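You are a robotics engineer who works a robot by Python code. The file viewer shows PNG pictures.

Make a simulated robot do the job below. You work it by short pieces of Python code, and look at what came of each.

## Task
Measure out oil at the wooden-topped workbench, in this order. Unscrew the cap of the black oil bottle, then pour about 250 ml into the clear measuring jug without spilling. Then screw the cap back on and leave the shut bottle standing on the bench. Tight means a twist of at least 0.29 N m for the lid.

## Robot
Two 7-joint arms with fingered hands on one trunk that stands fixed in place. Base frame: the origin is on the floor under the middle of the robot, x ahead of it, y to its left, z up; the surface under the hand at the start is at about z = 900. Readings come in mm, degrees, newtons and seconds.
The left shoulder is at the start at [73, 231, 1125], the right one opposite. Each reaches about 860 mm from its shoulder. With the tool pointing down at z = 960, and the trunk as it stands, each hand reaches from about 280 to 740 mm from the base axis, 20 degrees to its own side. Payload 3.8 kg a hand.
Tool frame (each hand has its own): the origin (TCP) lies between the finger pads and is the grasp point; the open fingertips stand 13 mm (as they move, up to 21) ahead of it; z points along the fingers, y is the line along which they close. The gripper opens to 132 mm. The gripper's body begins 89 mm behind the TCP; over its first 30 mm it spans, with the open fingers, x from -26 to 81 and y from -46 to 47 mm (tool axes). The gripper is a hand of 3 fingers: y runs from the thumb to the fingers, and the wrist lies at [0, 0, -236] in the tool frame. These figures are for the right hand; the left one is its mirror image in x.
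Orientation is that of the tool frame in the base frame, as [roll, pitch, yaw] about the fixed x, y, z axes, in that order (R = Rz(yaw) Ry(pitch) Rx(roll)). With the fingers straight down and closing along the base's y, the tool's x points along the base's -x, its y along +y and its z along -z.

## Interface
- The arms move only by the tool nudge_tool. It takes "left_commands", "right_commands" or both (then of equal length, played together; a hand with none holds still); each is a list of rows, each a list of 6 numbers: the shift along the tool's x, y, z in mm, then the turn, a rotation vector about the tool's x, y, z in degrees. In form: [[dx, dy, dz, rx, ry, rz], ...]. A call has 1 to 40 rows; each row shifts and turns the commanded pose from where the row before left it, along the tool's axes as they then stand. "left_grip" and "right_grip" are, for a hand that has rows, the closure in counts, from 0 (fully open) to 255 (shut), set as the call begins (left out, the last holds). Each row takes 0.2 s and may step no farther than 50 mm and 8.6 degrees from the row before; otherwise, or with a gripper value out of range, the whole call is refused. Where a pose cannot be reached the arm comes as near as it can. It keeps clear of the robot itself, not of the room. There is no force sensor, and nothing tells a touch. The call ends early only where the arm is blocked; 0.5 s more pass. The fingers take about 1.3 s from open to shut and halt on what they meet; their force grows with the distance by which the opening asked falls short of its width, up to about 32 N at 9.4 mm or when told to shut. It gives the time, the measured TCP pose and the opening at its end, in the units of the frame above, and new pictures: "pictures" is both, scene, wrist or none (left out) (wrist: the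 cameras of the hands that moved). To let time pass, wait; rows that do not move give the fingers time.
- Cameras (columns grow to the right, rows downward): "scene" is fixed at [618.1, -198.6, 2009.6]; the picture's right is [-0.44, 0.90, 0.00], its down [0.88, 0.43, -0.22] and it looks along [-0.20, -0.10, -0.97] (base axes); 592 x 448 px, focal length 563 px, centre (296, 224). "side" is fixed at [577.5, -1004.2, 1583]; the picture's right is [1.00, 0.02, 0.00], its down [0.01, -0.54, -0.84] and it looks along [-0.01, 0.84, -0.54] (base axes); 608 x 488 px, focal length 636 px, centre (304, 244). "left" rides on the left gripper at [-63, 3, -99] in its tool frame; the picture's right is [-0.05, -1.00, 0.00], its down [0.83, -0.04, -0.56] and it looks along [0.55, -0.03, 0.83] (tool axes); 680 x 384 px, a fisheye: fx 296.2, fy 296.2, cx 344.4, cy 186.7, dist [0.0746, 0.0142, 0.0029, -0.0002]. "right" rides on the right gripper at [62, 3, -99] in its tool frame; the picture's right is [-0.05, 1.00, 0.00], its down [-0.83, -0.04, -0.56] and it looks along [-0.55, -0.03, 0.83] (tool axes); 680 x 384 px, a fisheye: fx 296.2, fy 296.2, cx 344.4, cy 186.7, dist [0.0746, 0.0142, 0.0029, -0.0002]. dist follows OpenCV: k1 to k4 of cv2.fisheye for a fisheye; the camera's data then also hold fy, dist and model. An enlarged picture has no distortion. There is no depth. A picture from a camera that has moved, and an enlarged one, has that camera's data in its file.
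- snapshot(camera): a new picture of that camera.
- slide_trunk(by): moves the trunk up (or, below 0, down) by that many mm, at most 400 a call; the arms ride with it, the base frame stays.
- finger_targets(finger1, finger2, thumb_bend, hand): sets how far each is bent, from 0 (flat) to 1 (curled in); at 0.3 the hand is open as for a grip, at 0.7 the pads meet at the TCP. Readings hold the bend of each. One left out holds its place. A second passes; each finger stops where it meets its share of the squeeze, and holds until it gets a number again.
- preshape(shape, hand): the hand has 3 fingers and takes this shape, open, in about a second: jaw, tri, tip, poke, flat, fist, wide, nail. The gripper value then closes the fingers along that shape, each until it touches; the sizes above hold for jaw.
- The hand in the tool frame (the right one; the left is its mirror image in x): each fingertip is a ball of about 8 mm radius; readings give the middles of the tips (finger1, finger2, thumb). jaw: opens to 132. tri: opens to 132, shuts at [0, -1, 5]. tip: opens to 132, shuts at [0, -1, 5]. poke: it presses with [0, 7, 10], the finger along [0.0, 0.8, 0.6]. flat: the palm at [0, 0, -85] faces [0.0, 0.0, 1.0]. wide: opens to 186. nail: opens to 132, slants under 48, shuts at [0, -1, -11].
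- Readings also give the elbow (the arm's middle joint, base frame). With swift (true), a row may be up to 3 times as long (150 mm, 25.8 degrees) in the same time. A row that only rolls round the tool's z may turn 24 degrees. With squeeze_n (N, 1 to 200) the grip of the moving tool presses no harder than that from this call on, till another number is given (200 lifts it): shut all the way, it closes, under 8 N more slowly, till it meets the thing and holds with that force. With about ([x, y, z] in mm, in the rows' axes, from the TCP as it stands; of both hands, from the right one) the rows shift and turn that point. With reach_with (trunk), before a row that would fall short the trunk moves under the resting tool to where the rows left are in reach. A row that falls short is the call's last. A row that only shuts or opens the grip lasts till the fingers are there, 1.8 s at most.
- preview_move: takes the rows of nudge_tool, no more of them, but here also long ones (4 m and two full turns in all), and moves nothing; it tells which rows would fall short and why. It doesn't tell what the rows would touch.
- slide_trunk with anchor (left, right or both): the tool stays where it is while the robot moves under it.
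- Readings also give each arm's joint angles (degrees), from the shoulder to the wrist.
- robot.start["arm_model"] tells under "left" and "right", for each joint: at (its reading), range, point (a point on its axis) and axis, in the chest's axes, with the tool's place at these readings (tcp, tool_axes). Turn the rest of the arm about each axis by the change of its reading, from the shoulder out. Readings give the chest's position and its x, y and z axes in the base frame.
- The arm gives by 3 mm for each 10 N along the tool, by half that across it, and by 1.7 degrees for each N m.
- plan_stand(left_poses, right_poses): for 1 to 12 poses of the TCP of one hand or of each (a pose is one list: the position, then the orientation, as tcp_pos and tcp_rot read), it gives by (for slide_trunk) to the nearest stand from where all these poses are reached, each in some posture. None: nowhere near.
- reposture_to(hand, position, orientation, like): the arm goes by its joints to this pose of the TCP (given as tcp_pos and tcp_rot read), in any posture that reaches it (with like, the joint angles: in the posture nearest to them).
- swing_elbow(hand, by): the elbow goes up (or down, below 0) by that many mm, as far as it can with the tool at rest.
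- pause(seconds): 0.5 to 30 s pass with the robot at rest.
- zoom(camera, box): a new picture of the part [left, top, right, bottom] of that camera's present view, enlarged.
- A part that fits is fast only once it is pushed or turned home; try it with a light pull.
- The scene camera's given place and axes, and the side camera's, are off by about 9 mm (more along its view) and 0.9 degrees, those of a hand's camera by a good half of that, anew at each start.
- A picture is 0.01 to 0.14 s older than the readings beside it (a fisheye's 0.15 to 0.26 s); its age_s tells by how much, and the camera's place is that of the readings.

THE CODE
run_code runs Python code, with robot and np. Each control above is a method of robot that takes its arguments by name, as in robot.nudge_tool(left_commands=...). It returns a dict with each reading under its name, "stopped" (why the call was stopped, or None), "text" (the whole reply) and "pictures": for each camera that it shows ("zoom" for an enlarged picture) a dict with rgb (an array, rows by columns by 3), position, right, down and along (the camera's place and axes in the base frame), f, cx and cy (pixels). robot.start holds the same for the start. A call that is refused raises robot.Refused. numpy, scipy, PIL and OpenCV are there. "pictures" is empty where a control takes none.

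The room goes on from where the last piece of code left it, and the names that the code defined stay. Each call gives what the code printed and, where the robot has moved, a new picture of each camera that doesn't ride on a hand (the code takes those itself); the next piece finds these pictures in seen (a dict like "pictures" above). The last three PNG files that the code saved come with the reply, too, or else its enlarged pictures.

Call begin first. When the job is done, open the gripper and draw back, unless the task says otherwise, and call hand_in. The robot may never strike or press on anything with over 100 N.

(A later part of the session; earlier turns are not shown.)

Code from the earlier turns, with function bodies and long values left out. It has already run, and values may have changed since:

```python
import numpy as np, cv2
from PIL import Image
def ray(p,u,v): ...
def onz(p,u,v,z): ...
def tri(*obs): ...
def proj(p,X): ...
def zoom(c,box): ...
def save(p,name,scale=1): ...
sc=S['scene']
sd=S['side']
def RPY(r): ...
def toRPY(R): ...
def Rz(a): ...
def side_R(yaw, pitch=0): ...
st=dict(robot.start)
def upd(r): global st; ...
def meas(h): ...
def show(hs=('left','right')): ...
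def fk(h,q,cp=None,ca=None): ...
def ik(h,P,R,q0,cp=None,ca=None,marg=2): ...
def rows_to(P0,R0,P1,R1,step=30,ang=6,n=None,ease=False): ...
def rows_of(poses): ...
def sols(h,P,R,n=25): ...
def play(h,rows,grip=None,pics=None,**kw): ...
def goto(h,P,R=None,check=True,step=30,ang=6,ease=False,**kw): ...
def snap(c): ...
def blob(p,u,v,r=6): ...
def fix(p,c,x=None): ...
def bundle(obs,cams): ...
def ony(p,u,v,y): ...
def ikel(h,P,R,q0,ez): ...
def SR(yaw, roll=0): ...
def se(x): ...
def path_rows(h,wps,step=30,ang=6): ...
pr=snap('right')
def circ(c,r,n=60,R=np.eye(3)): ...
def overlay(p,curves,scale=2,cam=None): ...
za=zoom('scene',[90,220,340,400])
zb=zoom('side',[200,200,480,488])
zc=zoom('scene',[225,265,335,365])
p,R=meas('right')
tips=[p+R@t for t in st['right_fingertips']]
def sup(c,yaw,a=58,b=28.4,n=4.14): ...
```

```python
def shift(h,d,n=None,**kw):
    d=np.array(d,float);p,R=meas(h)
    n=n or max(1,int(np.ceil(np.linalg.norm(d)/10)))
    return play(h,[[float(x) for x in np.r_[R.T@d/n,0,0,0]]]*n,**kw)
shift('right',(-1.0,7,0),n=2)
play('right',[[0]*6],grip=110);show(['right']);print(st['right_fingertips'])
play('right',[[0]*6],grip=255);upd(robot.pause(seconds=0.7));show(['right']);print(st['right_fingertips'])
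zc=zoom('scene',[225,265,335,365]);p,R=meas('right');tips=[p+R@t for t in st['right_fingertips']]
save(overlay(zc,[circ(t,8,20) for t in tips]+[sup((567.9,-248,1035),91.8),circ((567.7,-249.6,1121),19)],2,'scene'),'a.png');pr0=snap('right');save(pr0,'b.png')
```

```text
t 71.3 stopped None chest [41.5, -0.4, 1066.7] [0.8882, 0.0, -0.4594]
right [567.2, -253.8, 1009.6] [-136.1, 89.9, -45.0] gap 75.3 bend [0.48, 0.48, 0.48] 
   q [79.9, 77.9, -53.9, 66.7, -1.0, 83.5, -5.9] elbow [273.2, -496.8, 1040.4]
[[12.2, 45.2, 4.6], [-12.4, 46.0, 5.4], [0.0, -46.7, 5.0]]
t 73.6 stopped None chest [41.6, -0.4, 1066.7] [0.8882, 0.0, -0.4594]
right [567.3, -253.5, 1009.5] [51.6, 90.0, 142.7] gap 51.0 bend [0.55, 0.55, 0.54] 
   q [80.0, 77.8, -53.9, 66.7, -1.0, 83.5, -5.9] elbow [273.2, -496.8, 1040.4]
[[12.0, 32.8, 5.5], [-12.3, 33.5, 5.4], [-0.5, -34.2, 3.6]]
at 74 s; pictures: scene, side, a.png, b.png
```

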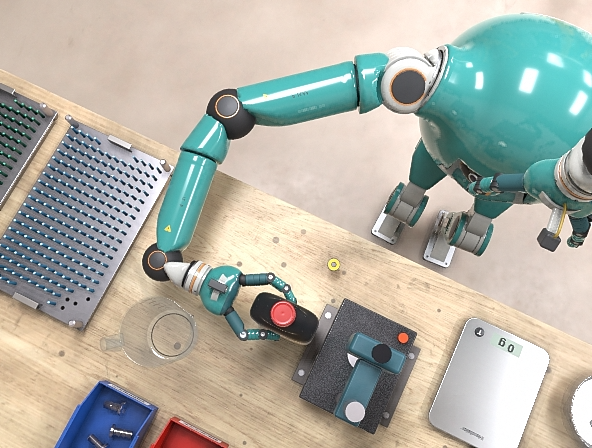

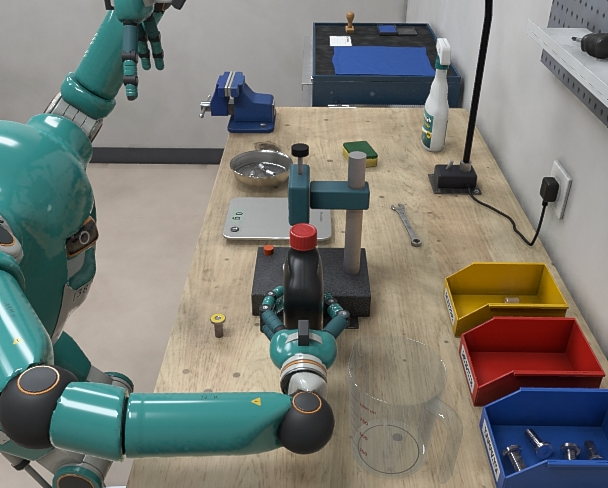

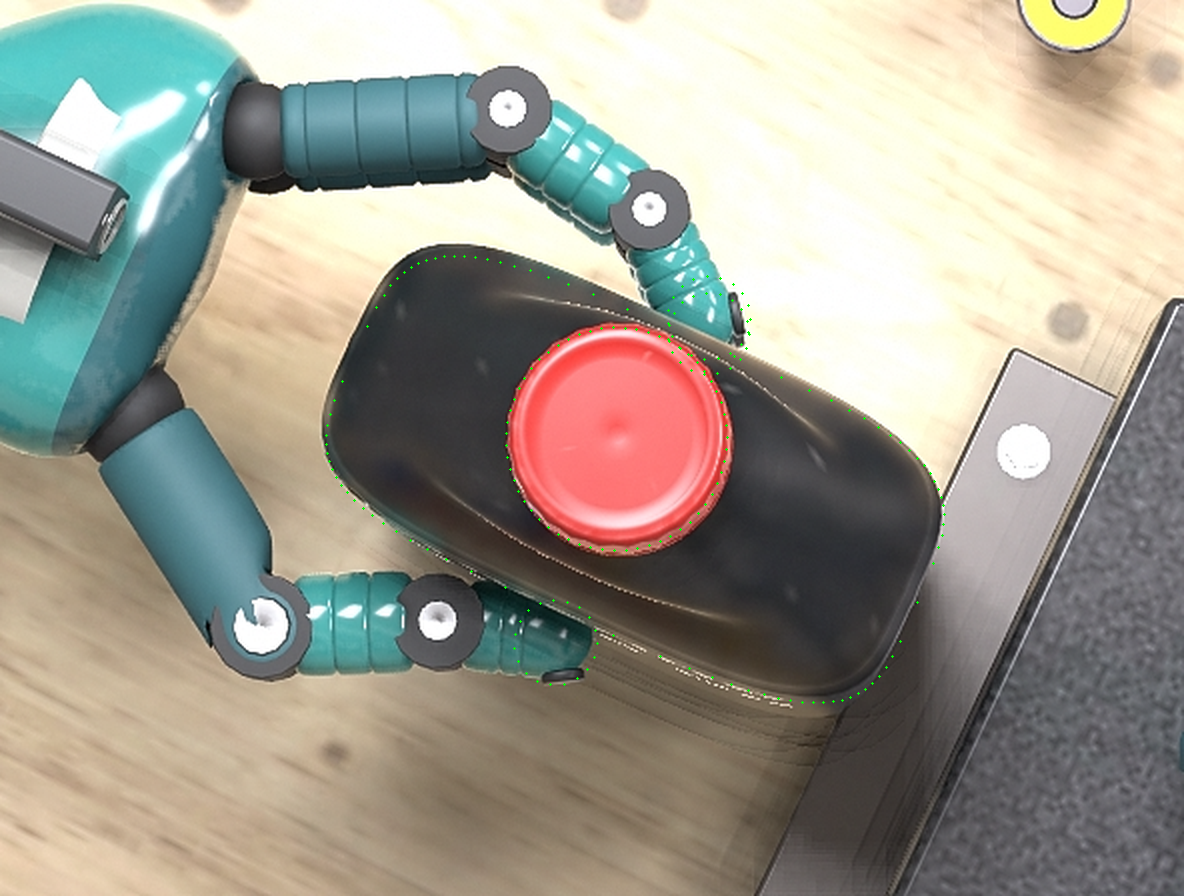

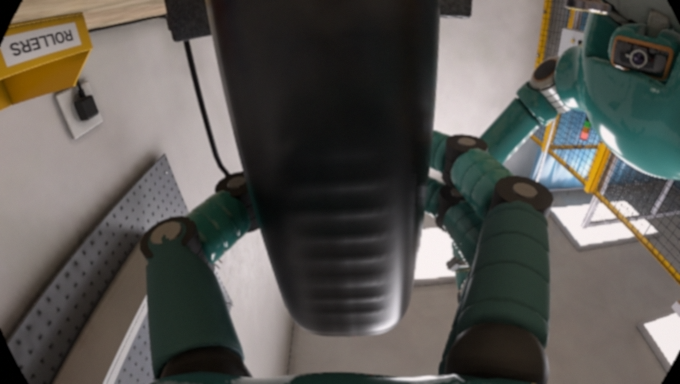

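```python
p,R=meas('right');PICK=(p.copy(),R.copy())
capT=R.T@(np.array([567.2,-249.4,1121.5])-p);print(capT)
shift('right',(0,0,15),n=5);upd(robot.pause(seconds=0.5));show(['right'])
shift('right',(0,0,65),n=8);upd(robot.pause(seconds=0.5));show(['right']);print(st['right_fingertips'])
def bottle_curves():
    p,R=meas('right');B=R@np.array([[0,0,-1],[0,1,0],[1,0,0]]) # bottle axes: x along width, z up
    c=p+R@capT
    return [circ(c,19,40,B),circ(c-21.5*B[:,2],19,40,B),c+sup((0,0,-86),0,58,27.5)@B.T,c+sup((0,0,-222),0,56,26)@B.T]
def look(box_side=None,box_top=None,half=(130,90)):
    p,R=meas('right');c=p
    out=[]
    for cam,base,hw in(('side',sd,half[0]),('scene',sc,half[1])):
        u,v=proj(fix(base,cam),c)[0];H,W=base['rgb'].shape[:2]
        u=np.clip(u,hw,W-hw);hv=hw*H/W;v=np.clip(v,hv,H-hv)
        z=zoom(cam,[int(u-hw),int(v-hv),int(u+hw),int(v+hv)]);out.append(z)
        save(overlay(z,bottle_curves(),2,cam),cam+'.png')
    return out
look();pr1=snap('right');save(np.hstack([pr0['rgb'][:,150:530],pr1['rgb'][:,150:530]]),'b.png')
```

```text
[-112.      0.02    4.1 ]
t 76.1 stopped None chest [41.9, -0.1, 1070.8] [0.8898, 0.0001, -0.4563]
right [567.2, -253.9, 1024.3] [-166.0, 89.9, -75.0] gap 51.0 bend [0.55, 0.55, 0.54] 
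   q [81.5, 78.8, -55.2, 67.1, -0.1, 83.4, -5.1] elbow [276.1, -499.2, 1050.2]
t 78.5 stopped None chest [41.9, -0.1, 1070.8] [0.8898, 0.0001, -0.4563]
right [567.6, -253.4, 1089.7] [-168.6, 89.8, -77.4] gap 51.0 bend [0.55, 0.55, 0.54] 
   q [87.0, 81.1, -53.1, 67.8, -0.5, 83.2, 2.7] elbow [275.8, -500.1, 1075.6]
[[12.0, 32.8, 5.5], [-12.3, 33.6, 5.2], [-0.5, -34.2, 3.6]]
at 79 s; pictures: scene, side, side.png, scene.png, b.png
```

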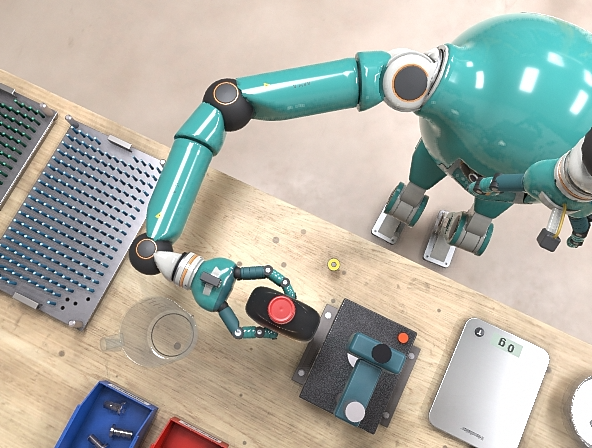

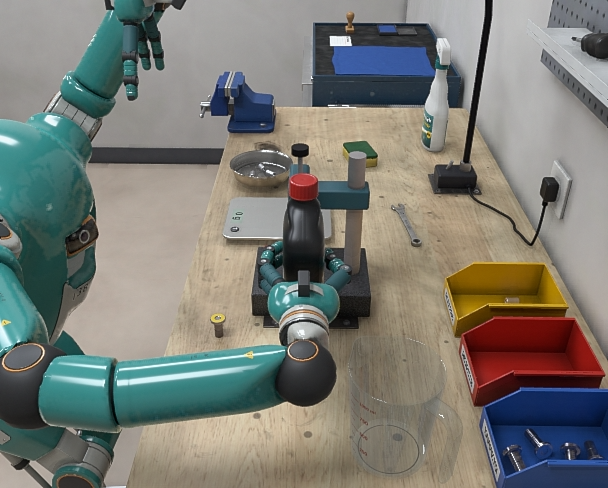

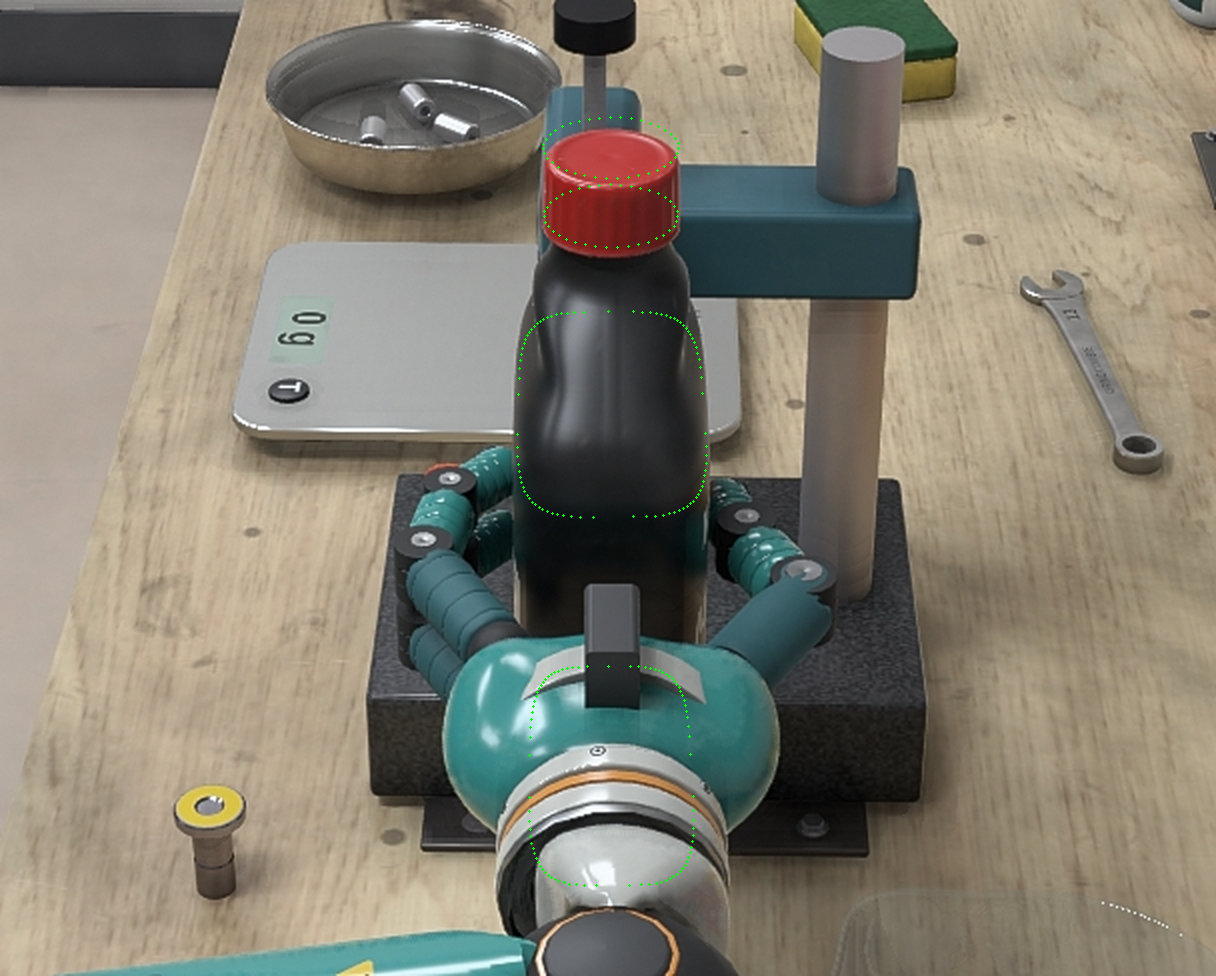

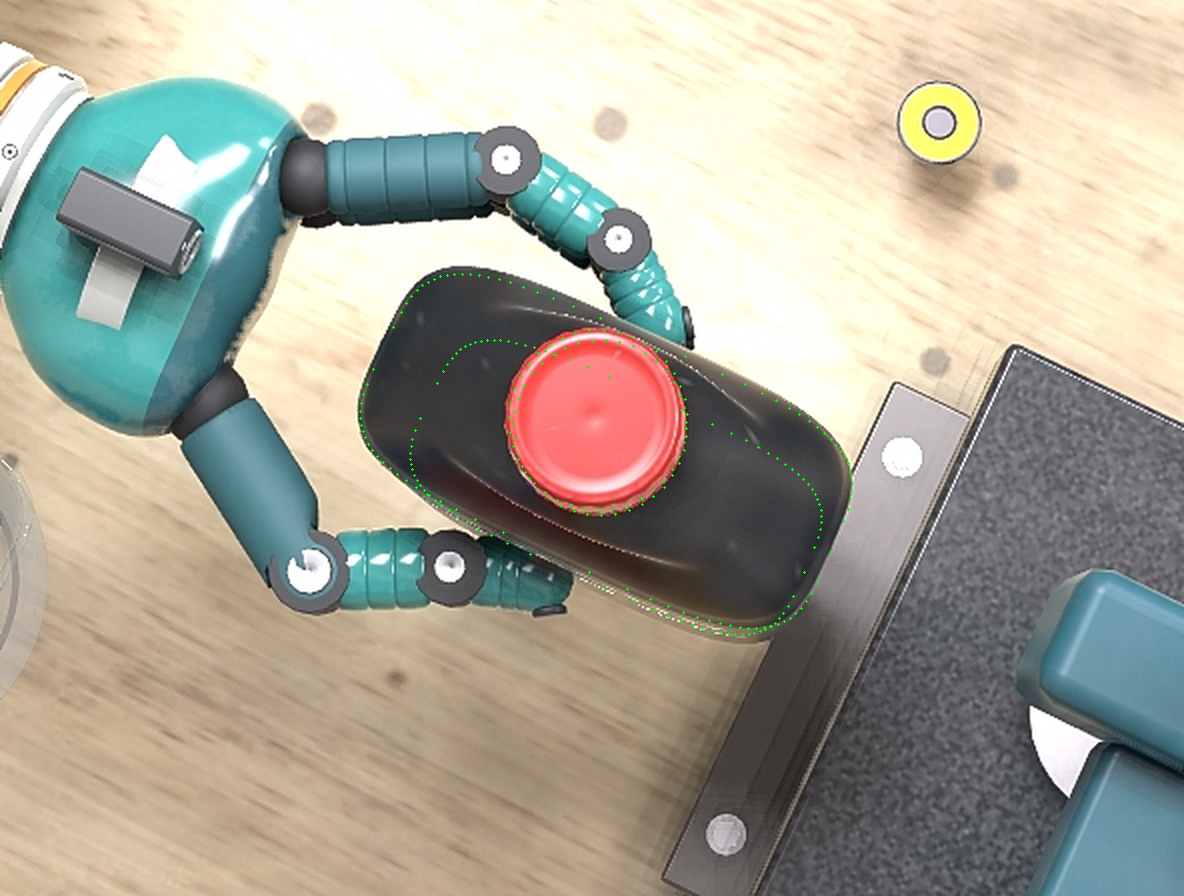

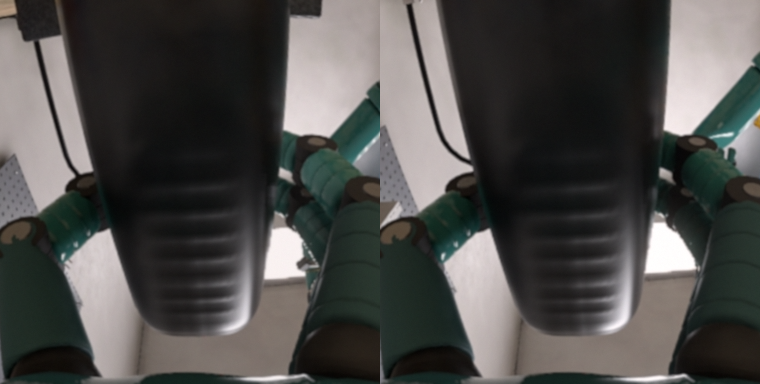

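```python
JC=np.array([682,-436,1040.]);PSI=45
dirp=np.array([np.sin(np.radians(PSI)),-np.cos(np.radians(PSI)),0])
lipT=np.array([-109.,-15,4])
# point model in tool frame
mp=[]
for s_,a,b in [(0,17,17),(10,17,17),(22,17,17),(32,23,22),(45,32,25),(60,46,27),(75,56,28.5)]+[(s,58,28.5) for s in range(85,225,8)]:
    q=sup((0,0,0),0,a,b,2 if s_<35 else 4.1);mp+=list(np.stack([np.full(len(q),-109.+s_),q[:,1],q[:,0]+4],1))
sph=[((0,-34,4),8),((0,-43,-16),10),((0,-52,-44),11),((0,-40,-66),11),((0,-28,-88),12),((0,-20,-110),30),((62,3,-99),24),((0,0,-160),36)]
mp=np.array(mp)
jug=np.vstack([circ(JC-[0,0,dz],59-dz*0.06,80) for dz in range(0,140,10)]+[np.array([[629,-402,1040],[631,-394,1040],[634,-387,1040],[638,-381,1040],[643,-377,1040],[649,-376,1040],[655,-375,1040]])])
from scipy.spatial import cKDTree
JT=cKDTree(jug)
def clearance(P,R):
    d=JT.query(P+mp@R.T)[0].min()
    return d,min(JT.query(P+R@np.array(c))[0]-r for c,r in sph)
def pour_pose(th):
    R=SR(PSI,th)
    back=np.interp(th,[0,15,30,40,100],[130,70,22,10,10])
    z=np.interp(th,[0,15,30,40,50,60,70,80,90,100],[1195,1195,1180,1160,1132,1108,1091,1079,1072,1070])
    return JC*[1,1,0]-back*dirp+[0,0,z]-R@lipT,R
for th in range(0,101,10):
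    P,R=pour_pose(th);print(th,P.round(0),np.round(clearance(P,R),0))
def pour_rows(t0,t1,step=4):
    n=max(1,int(np.ceil(abs(t1-t0)/step)));return rows_of([pour_pose(t) for t in np.linspace(t0,t1,n+1)])
rows=path_rows('right',[pour_pose(0)],20,4)+pour_rows(0,95)
print(len(rows),robot.preview_move(right_commands=rows)['text'])
```

```text
0 [ 577. -336. 1086.] [47. 50.]
10 [ 592. -351. 1090.] [33. 38.]
20 [ 605. -364. 1093.] [23. 27.]
30 [ 616. -376. 1093.] [15. 17.]
40 [ 614. -374. 1086.] [18.  6.]
50 [ 606. -366. 1073.] [19.  5.]
60 [ 600. -360. 1066.] [15. 18.]
70 [ 596. -356. 1068.] [14. 29.]
80 [ 594. -354. 1075.] [17. 37.]
90 [ 595. -355. 1087.] [20. 43.]
100 [ 598. -358. 1104.] [28. 51.]
36 every row is in reach
right fingertips at the last pose, as now bent (base frame): [[594.0, -346.0, 1129.0], [611.0, -363.0, 1127.0], [597.0, -351.0, 1061.0]]
at 79 s; pictures: scene, side
```

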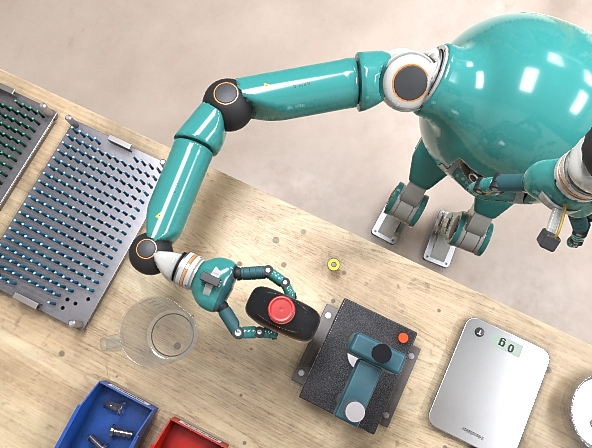

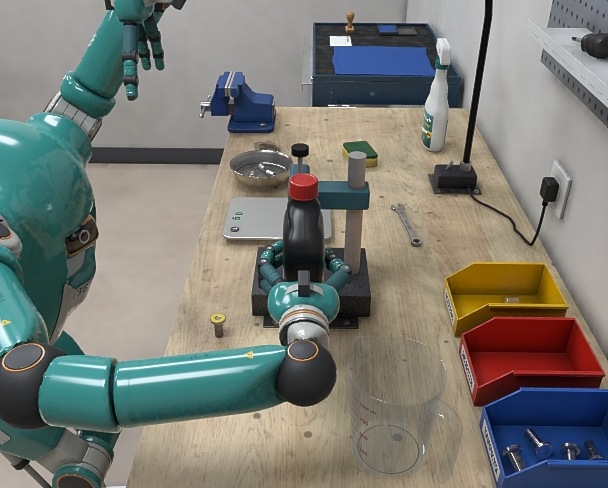

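```python
def pour_pose(th):
    R=SR(PSI,th)
    back=np.interp(th,[0,15,30,40,100],[135,75,22,10,10])
    z=np.interp(th,[0,15,30,40,50,60,70,80,90,100],[1205,1205,1196,1180,1153,1122,1101,1087,1079,1076])
    return JC*[1,1,0]-back*dirp+[0,0,z]-R@lipT,R
for th in range(0,101,10):
    P,R=pour_pose(th);print(th,P.round(0),np.round(clearance(P,R),0))
goto('right',(555,-290,1100),SR(65),step=12,ang=3,ease=True)
goto('right',*pour_pose(0),step=12,ang=3,ease=True)
upd(robot.pause(seconds=0.5));show(['right'])
play('right',pour_rows(0,45,3));upd(robot.pause(seconds=0.5));show(['right']);print(pour_pose(45)[0])
look(half=(150,100));pr2=snap('right');save(np.hstack([pr0['rgb'][:,150:530],pr2['rgb'][:,150:530]]),'b.png')
```

```text
0 [ 573. -333. 1096.] [51. 61.]
10 [ 588. -348. 1100.] [40. 48.]
20 [ 602. -362. 1105.] [30. 39.]
30 [ 616. -376. 1109.] [23. 33.]
40 [ 614. -374. 1106.] [31. 24.]
50 [ 606. -366. 1094.] [35. 16.]
60 [ 600. -360. 1080.] [28. 18.]
70 [ 596. -356. 1078.] [23. 29.]
80 [ 594. -354. 1083.] [24. 38.]
90 [ 595. -355. 1094.] [27. 45.]
100 [ 598. -358. 1110.] [34. 54.]
right at [ 555.1 -289.8 1098.8] err [ 0.1  0.2 -1.2] [ 0.3 -0.1  0.1] q [69.1, 105.4, -48.3, 96.0, 20.3, 52.5, -11.3]
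right at [ 572.5 -332.8 1095.2] err [-0.6 -0.  -0.8] [-0.   0.2  0. ] q [65.5, 116.4, -52.4, 106.9, 45.2, 36.0, -31.6]
t 84.7 stopped None chest [41.9, -0.2, 1070.8] [0.8898, 0.0001, -0.4563]
right [572.5, -332.9, 1095.3] [143.2, 89.8, -171.8] gap 51.5 bend [0.55, 0.55, 0.54] 
   q [65.5, 116.4, -52.4, 106.8, 45.1, 36.0, -31.5] elbow [122.7, -538.7, 1177.4]
t 88.6 stopped None chest [41.9, -0.2, 1070.8] [0.8898, 0.0001, -0.4563]
right [609.8, -372.2, 1097.9] [90.5, 44.9, 135.4] gap 51.5 bend [0.55, 0.55, 0.54] 
   q [64.7, 108.9, -47.6, 93.0, 29.8, 39.6, 27.6] elbow [148.5, -546.3, 1151.2]
[ 610.1  -369.76 1100.03]
at 89 s; pictures: scene, side, side.png, scene.png, b.png
```

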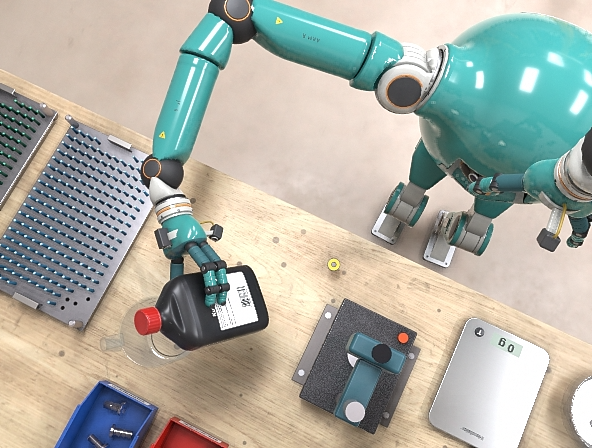

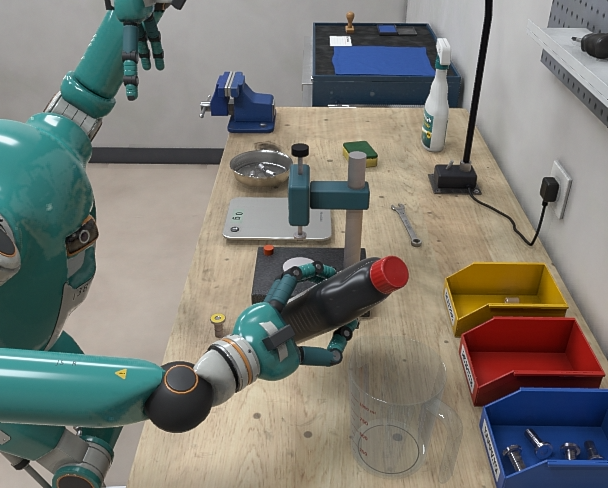

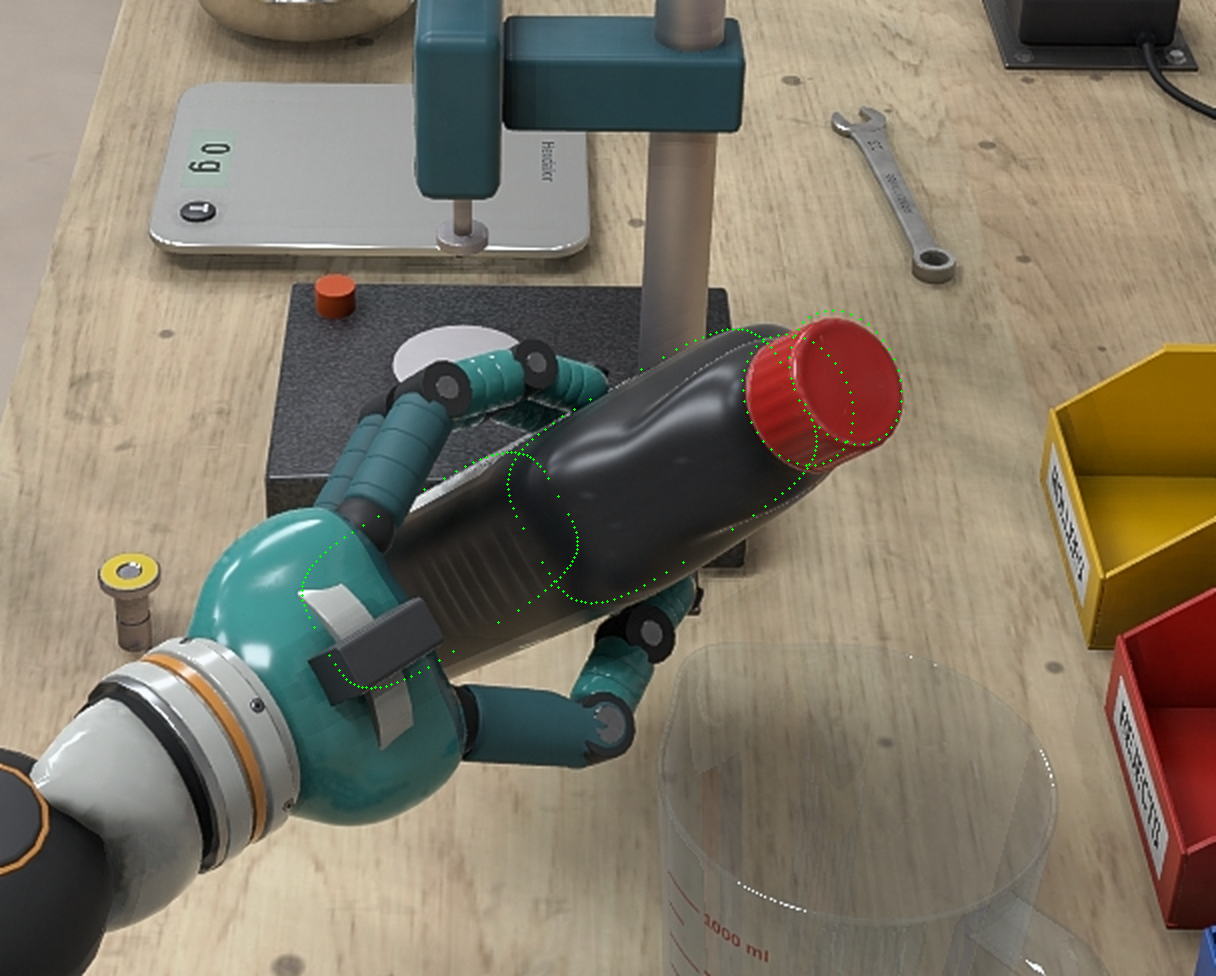

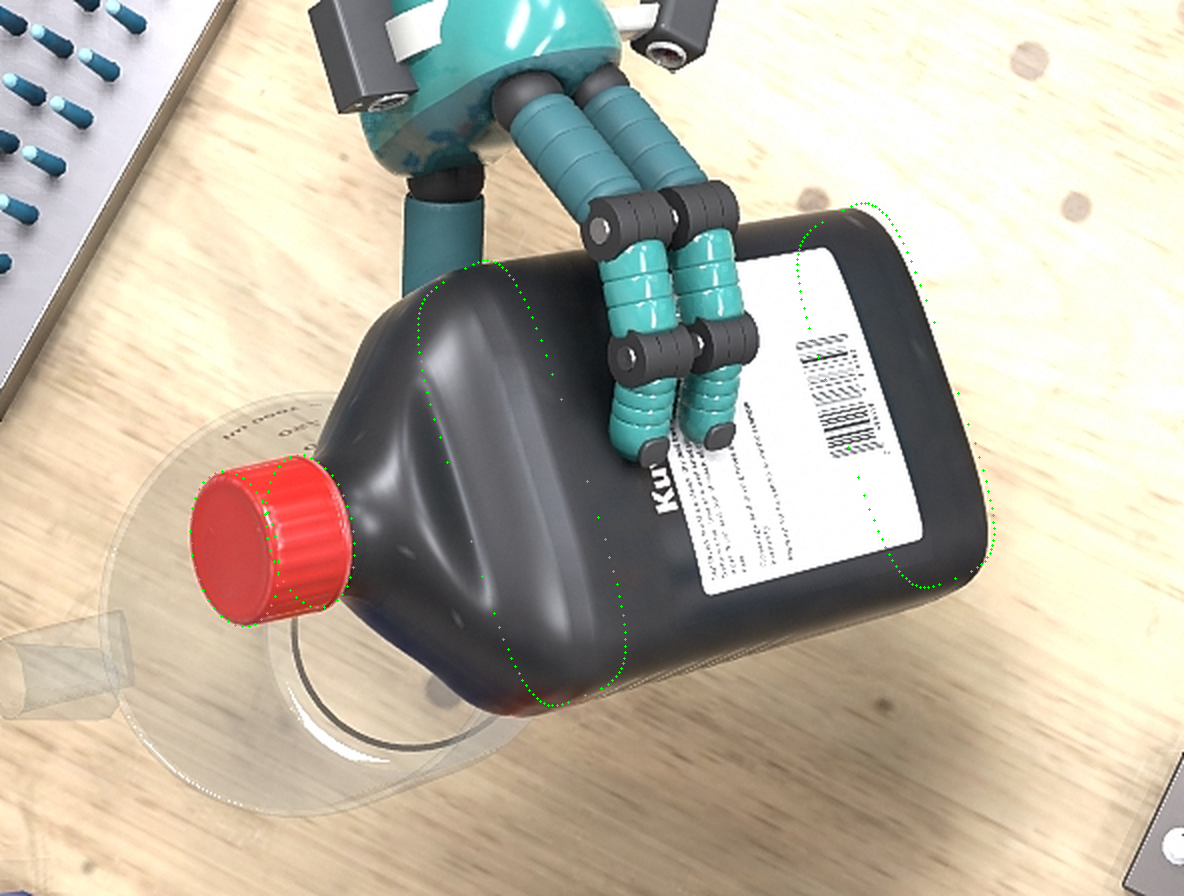

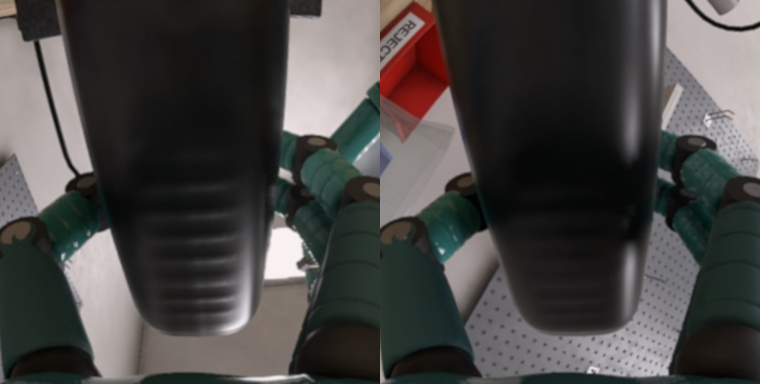

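```python
play('right',pour_rows(45,85,3));upd(robot.pause(seconds=2));show(['right']);print(pour_pose(85)[0],st['right_fingertips'])
look(half=(150,100));pr2=snap('right')
play('right',pour_rows(85,0,3));upd(robot.pause(seconds=0.5));show(['right']);print(st['right_fingertips'])
pr3=snap('right');save(np.hstack([pr0['rgb'][:,150:530],pr2['rgb'][:,150:530],pr3['rgb'][:,150:530]]),'b.png')
```

```text
t 93.7 stopped None chest [41.9, -0.2, 1070.8] [0.8898, 0.0001, -0.4563]
right [594.6, -355.8, 1088.9] [89.9, 4.9, 134.8] gap 51.6 bend [0.55, 0.55, 0.54] 
   q [62.1, 111.8, -48.3, 99.3, 38.7, 38.0, 58.8] elbow [140.7, -543.9, 1158.4]
[ 594.39 -354.05 1088.44] [[12.0, 32.8, 5.5], [-12.3, 33.5, 4.7], [-0.8, -36.0, 4.0]]
t 100.5 stopped None chest [42.4, -0.4, 1069.1] [0.8885, 0.0001, -0.4589]
right [572.4, -334.0, 1096.8] [92.2, 89.7, 137.1] gap 50.9 bend [0.56, 0.56, 0.54] 
   q [70.6, 116.3, -56.5, 107.2, 44.2, 35.4, -30.6] elbow [124.0, -542.5, 1176.2]
[[12.3, 32.1, 5.8], [-12.5, 31.6, 4.3], [-0.8, -36.0, 4.0]]
at 100 s; pictures: scene, side, side.png, scene.png, b.png
```

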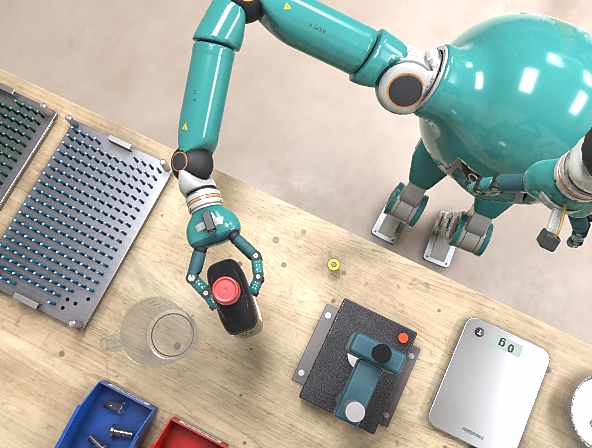

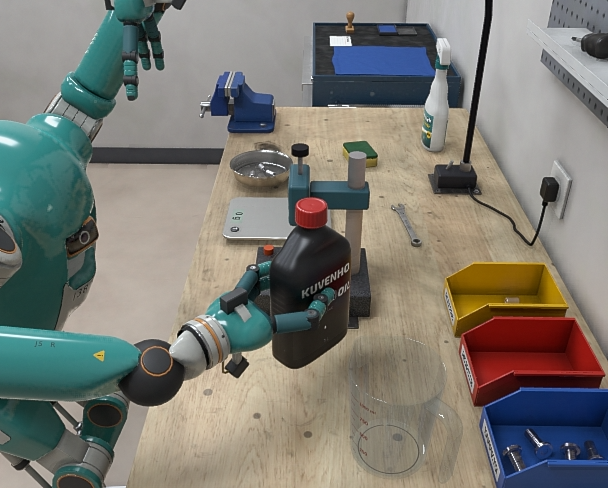

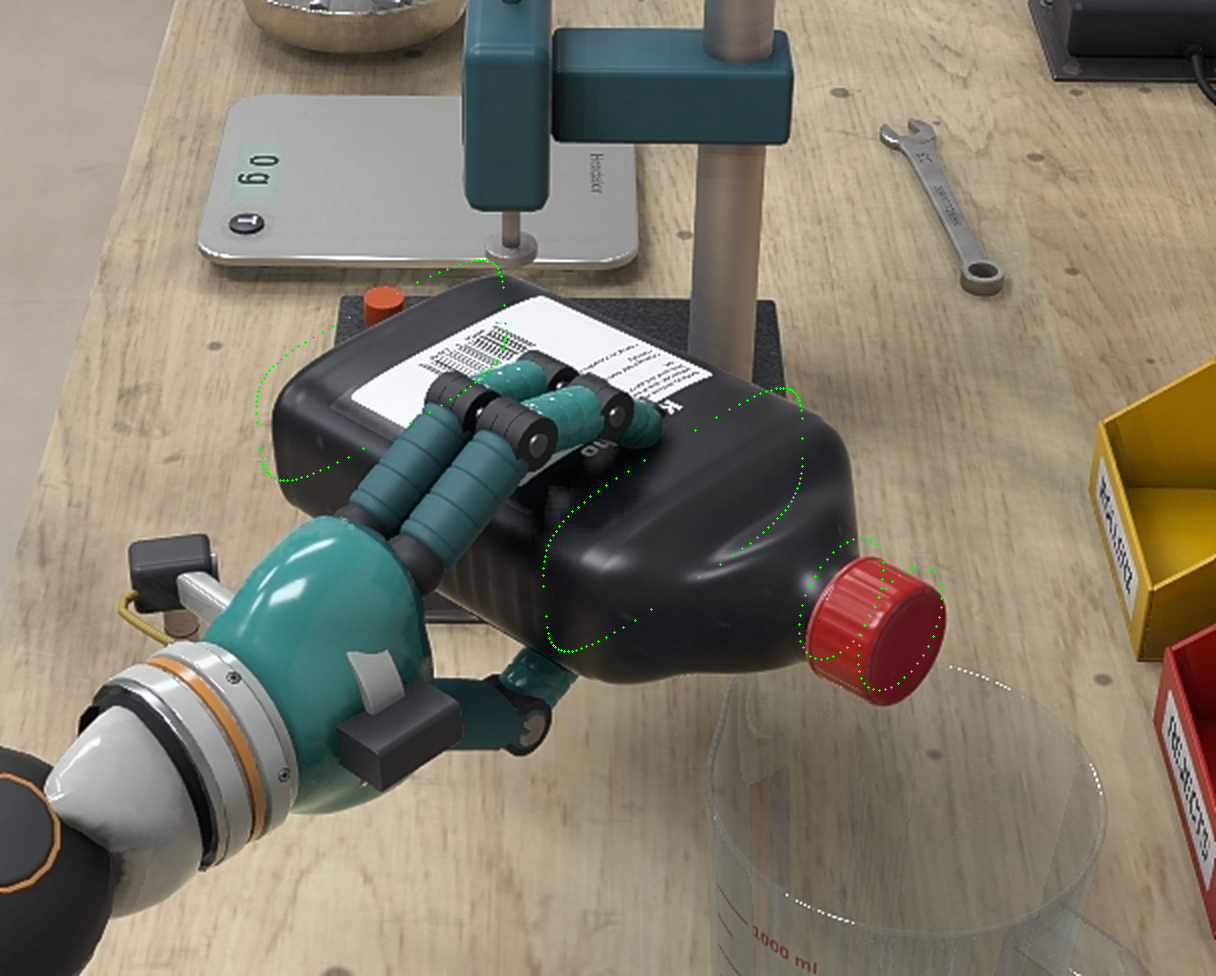

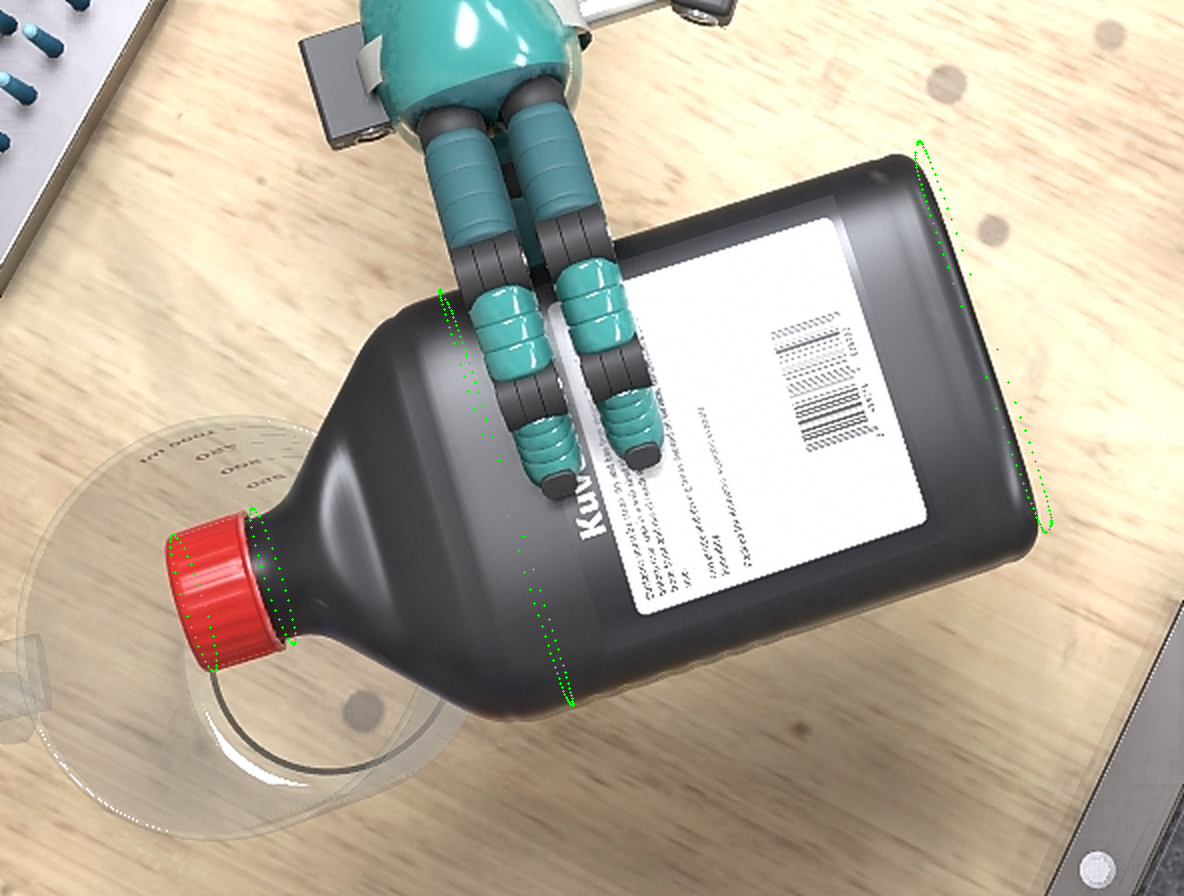

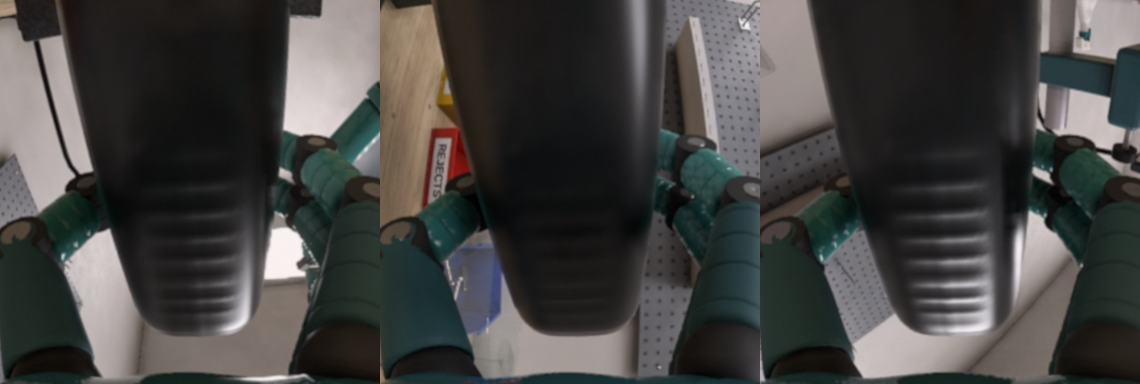

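```python
goto('right',(510,-290,1097),SR(58),step=12,ang=3,ease=True)
r=upd(robot.slide_trunk(by=100,anchor='right'));show()
goto('right',(450,-210,1090),SR(68),step=12,ang=3,ease=True)
goto('right',(413,-85,1070),SR(70),step=12,ang=3,ease=True)
show()
```

```text
right at [ 509.7 -290.2 1096.6] err [-0.3 -0.2 -0.4] [-0.  -0.1  0.1] q [69.1, 120.2, -57.0, 112.5, 39.9, 47.0, -28.9]
t 105.1 stopped None chest [-3.4, 0.5, 1171.9] [0.9811, 0.0001, -0.1933]
left [304.9, 0.1, 1361.2] [179.9, -0.3, -180.0] gap 131.7 bend [0.3, 0.3, 0.3] 
   q [149.0, 40.8, -72.8, 72.6, -42.6, 115.4, -10.9] elbow [234.8, 249.9, 1454.6]
right [511.0, -289.9, 1096.0] [170.6, 89.6, -131.3] gap 50.9 bend [0.56, 0.56, 0.54] 
   q [57.6, 97.5, -67.6, 101.6, 32.4, 45.2, -35.6] elbow [119.6, -548.7, 1216.6]
right at [ 450.8 -209.9 1089.8] err [ 0.8  0.1 -0.2] [-0.  -0.3 -0.1] q [56.1, 97.2, -65.9, 114.2, 30.6, 42.2, -39.2]
right at [ 412.5  -83.9 1070.9] err [-0.5  1.1  0.9] [0.1 0.2 0.2] q [53.0, 83.3, -61.1, 128.1, 40.0, 19.0, -55.6]
t 111.7 stopped None chest [-7.6, 0.3, 1174.0] [0.9839, 0.0, -0.1789]
left [304.6, 0.1, 1363.3] [-180.0, -0.2, -180.0] gap 131.7 bend [0.3, 0.3, 0.3] 
   q [147.9, 40.8, -73.0, 72.8, -42.8, 115.0, -11.3] elbow [231.0, 251.7, 1454.7]
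right [412.5, -83.9, 1070.9] [90.6, 89.8, 160.8] gap 50.9 bend [0.56, 0.56, 0.54] 
   q [53.0, 83.3, -61.1, 128.1, 40.0, 19.0, -55.6] elbow [161.7, -537.1, 1157.5]
at 112 s; pictures: scene, side
```

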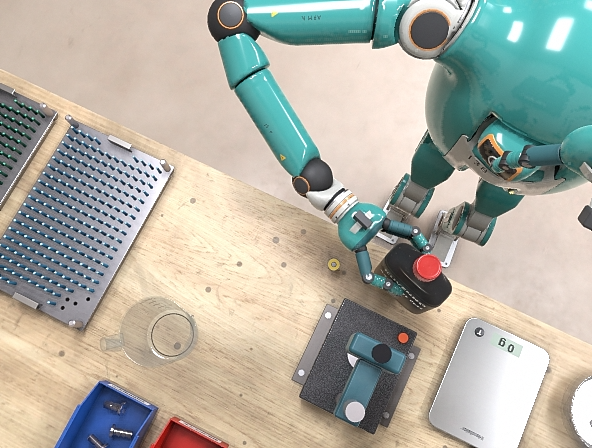

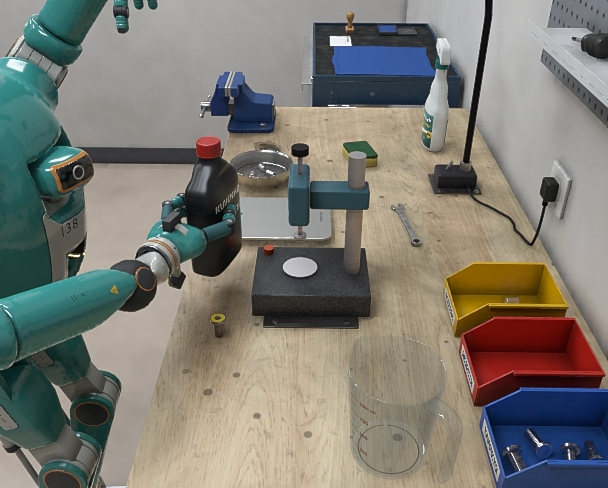

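```python
scf=fix(sc,'scene');sdf=fix(sd,'side')
print('edge',onz(scf,440,268,898),onz(scf,380,241,898),onz(sdf,185,280,898),'block',onz(scf,346,299,948),onz(scf,420,333,948),'scale',onz(scf,470,319,915))
goto('right',(414,-85,1025),SR(70),step=8,ang=3)
p,R=meas('right');shift('right',np.array([414,-85,1009.8])-p,n=8);upd(robot.pause(seconds=0.7));show(['right']);print(st['right_fingertips'])
zw=look(half=(100,70));pr3=snap('right');save(np.hstack([pr0['rgb'][:,150:530],pr3['rgb'][:,150:530]]),'b.png')
```

```text
edge [341.27 -20.32 898.  ] [ 342.15 -148.78  898.  ] [350.   -61.31 898.  ] block [ 482.72 -164.55  948.  ] [481.16 -16.56 948.  ] scale [411.91  65.14 915.  ]
right at [ 413.6  -85.1 1025.6] err [-0.4 -0.1  0.6] [0.1 0.3 0.3] q [48.6, 78.9, -62.9, 123.7, 36.5, 21.6, -58.8]
t 116.0 stopped None chest [-7.7, 0.3, 1174.0] [0.9839, 0.0, -0.1787]
right [416.1, -86.4, 1010.6] [-24.4, 89.7, 45.3] gap 50.9 bend [0.55, 0.55, 0.54] 
   q [46.6, 77.2, -62.7, 122.1, 35.9, 22.2, -60.6] elbow [164.8, -527.1, 1115.5]
[[12.3, 32.1, 5.8], [-11.9, 32.2, 4.3], [-0.8, -36.0, 4.0]]
at 116 s; pictures: scene, side, side.png, scene.png, b.png
```

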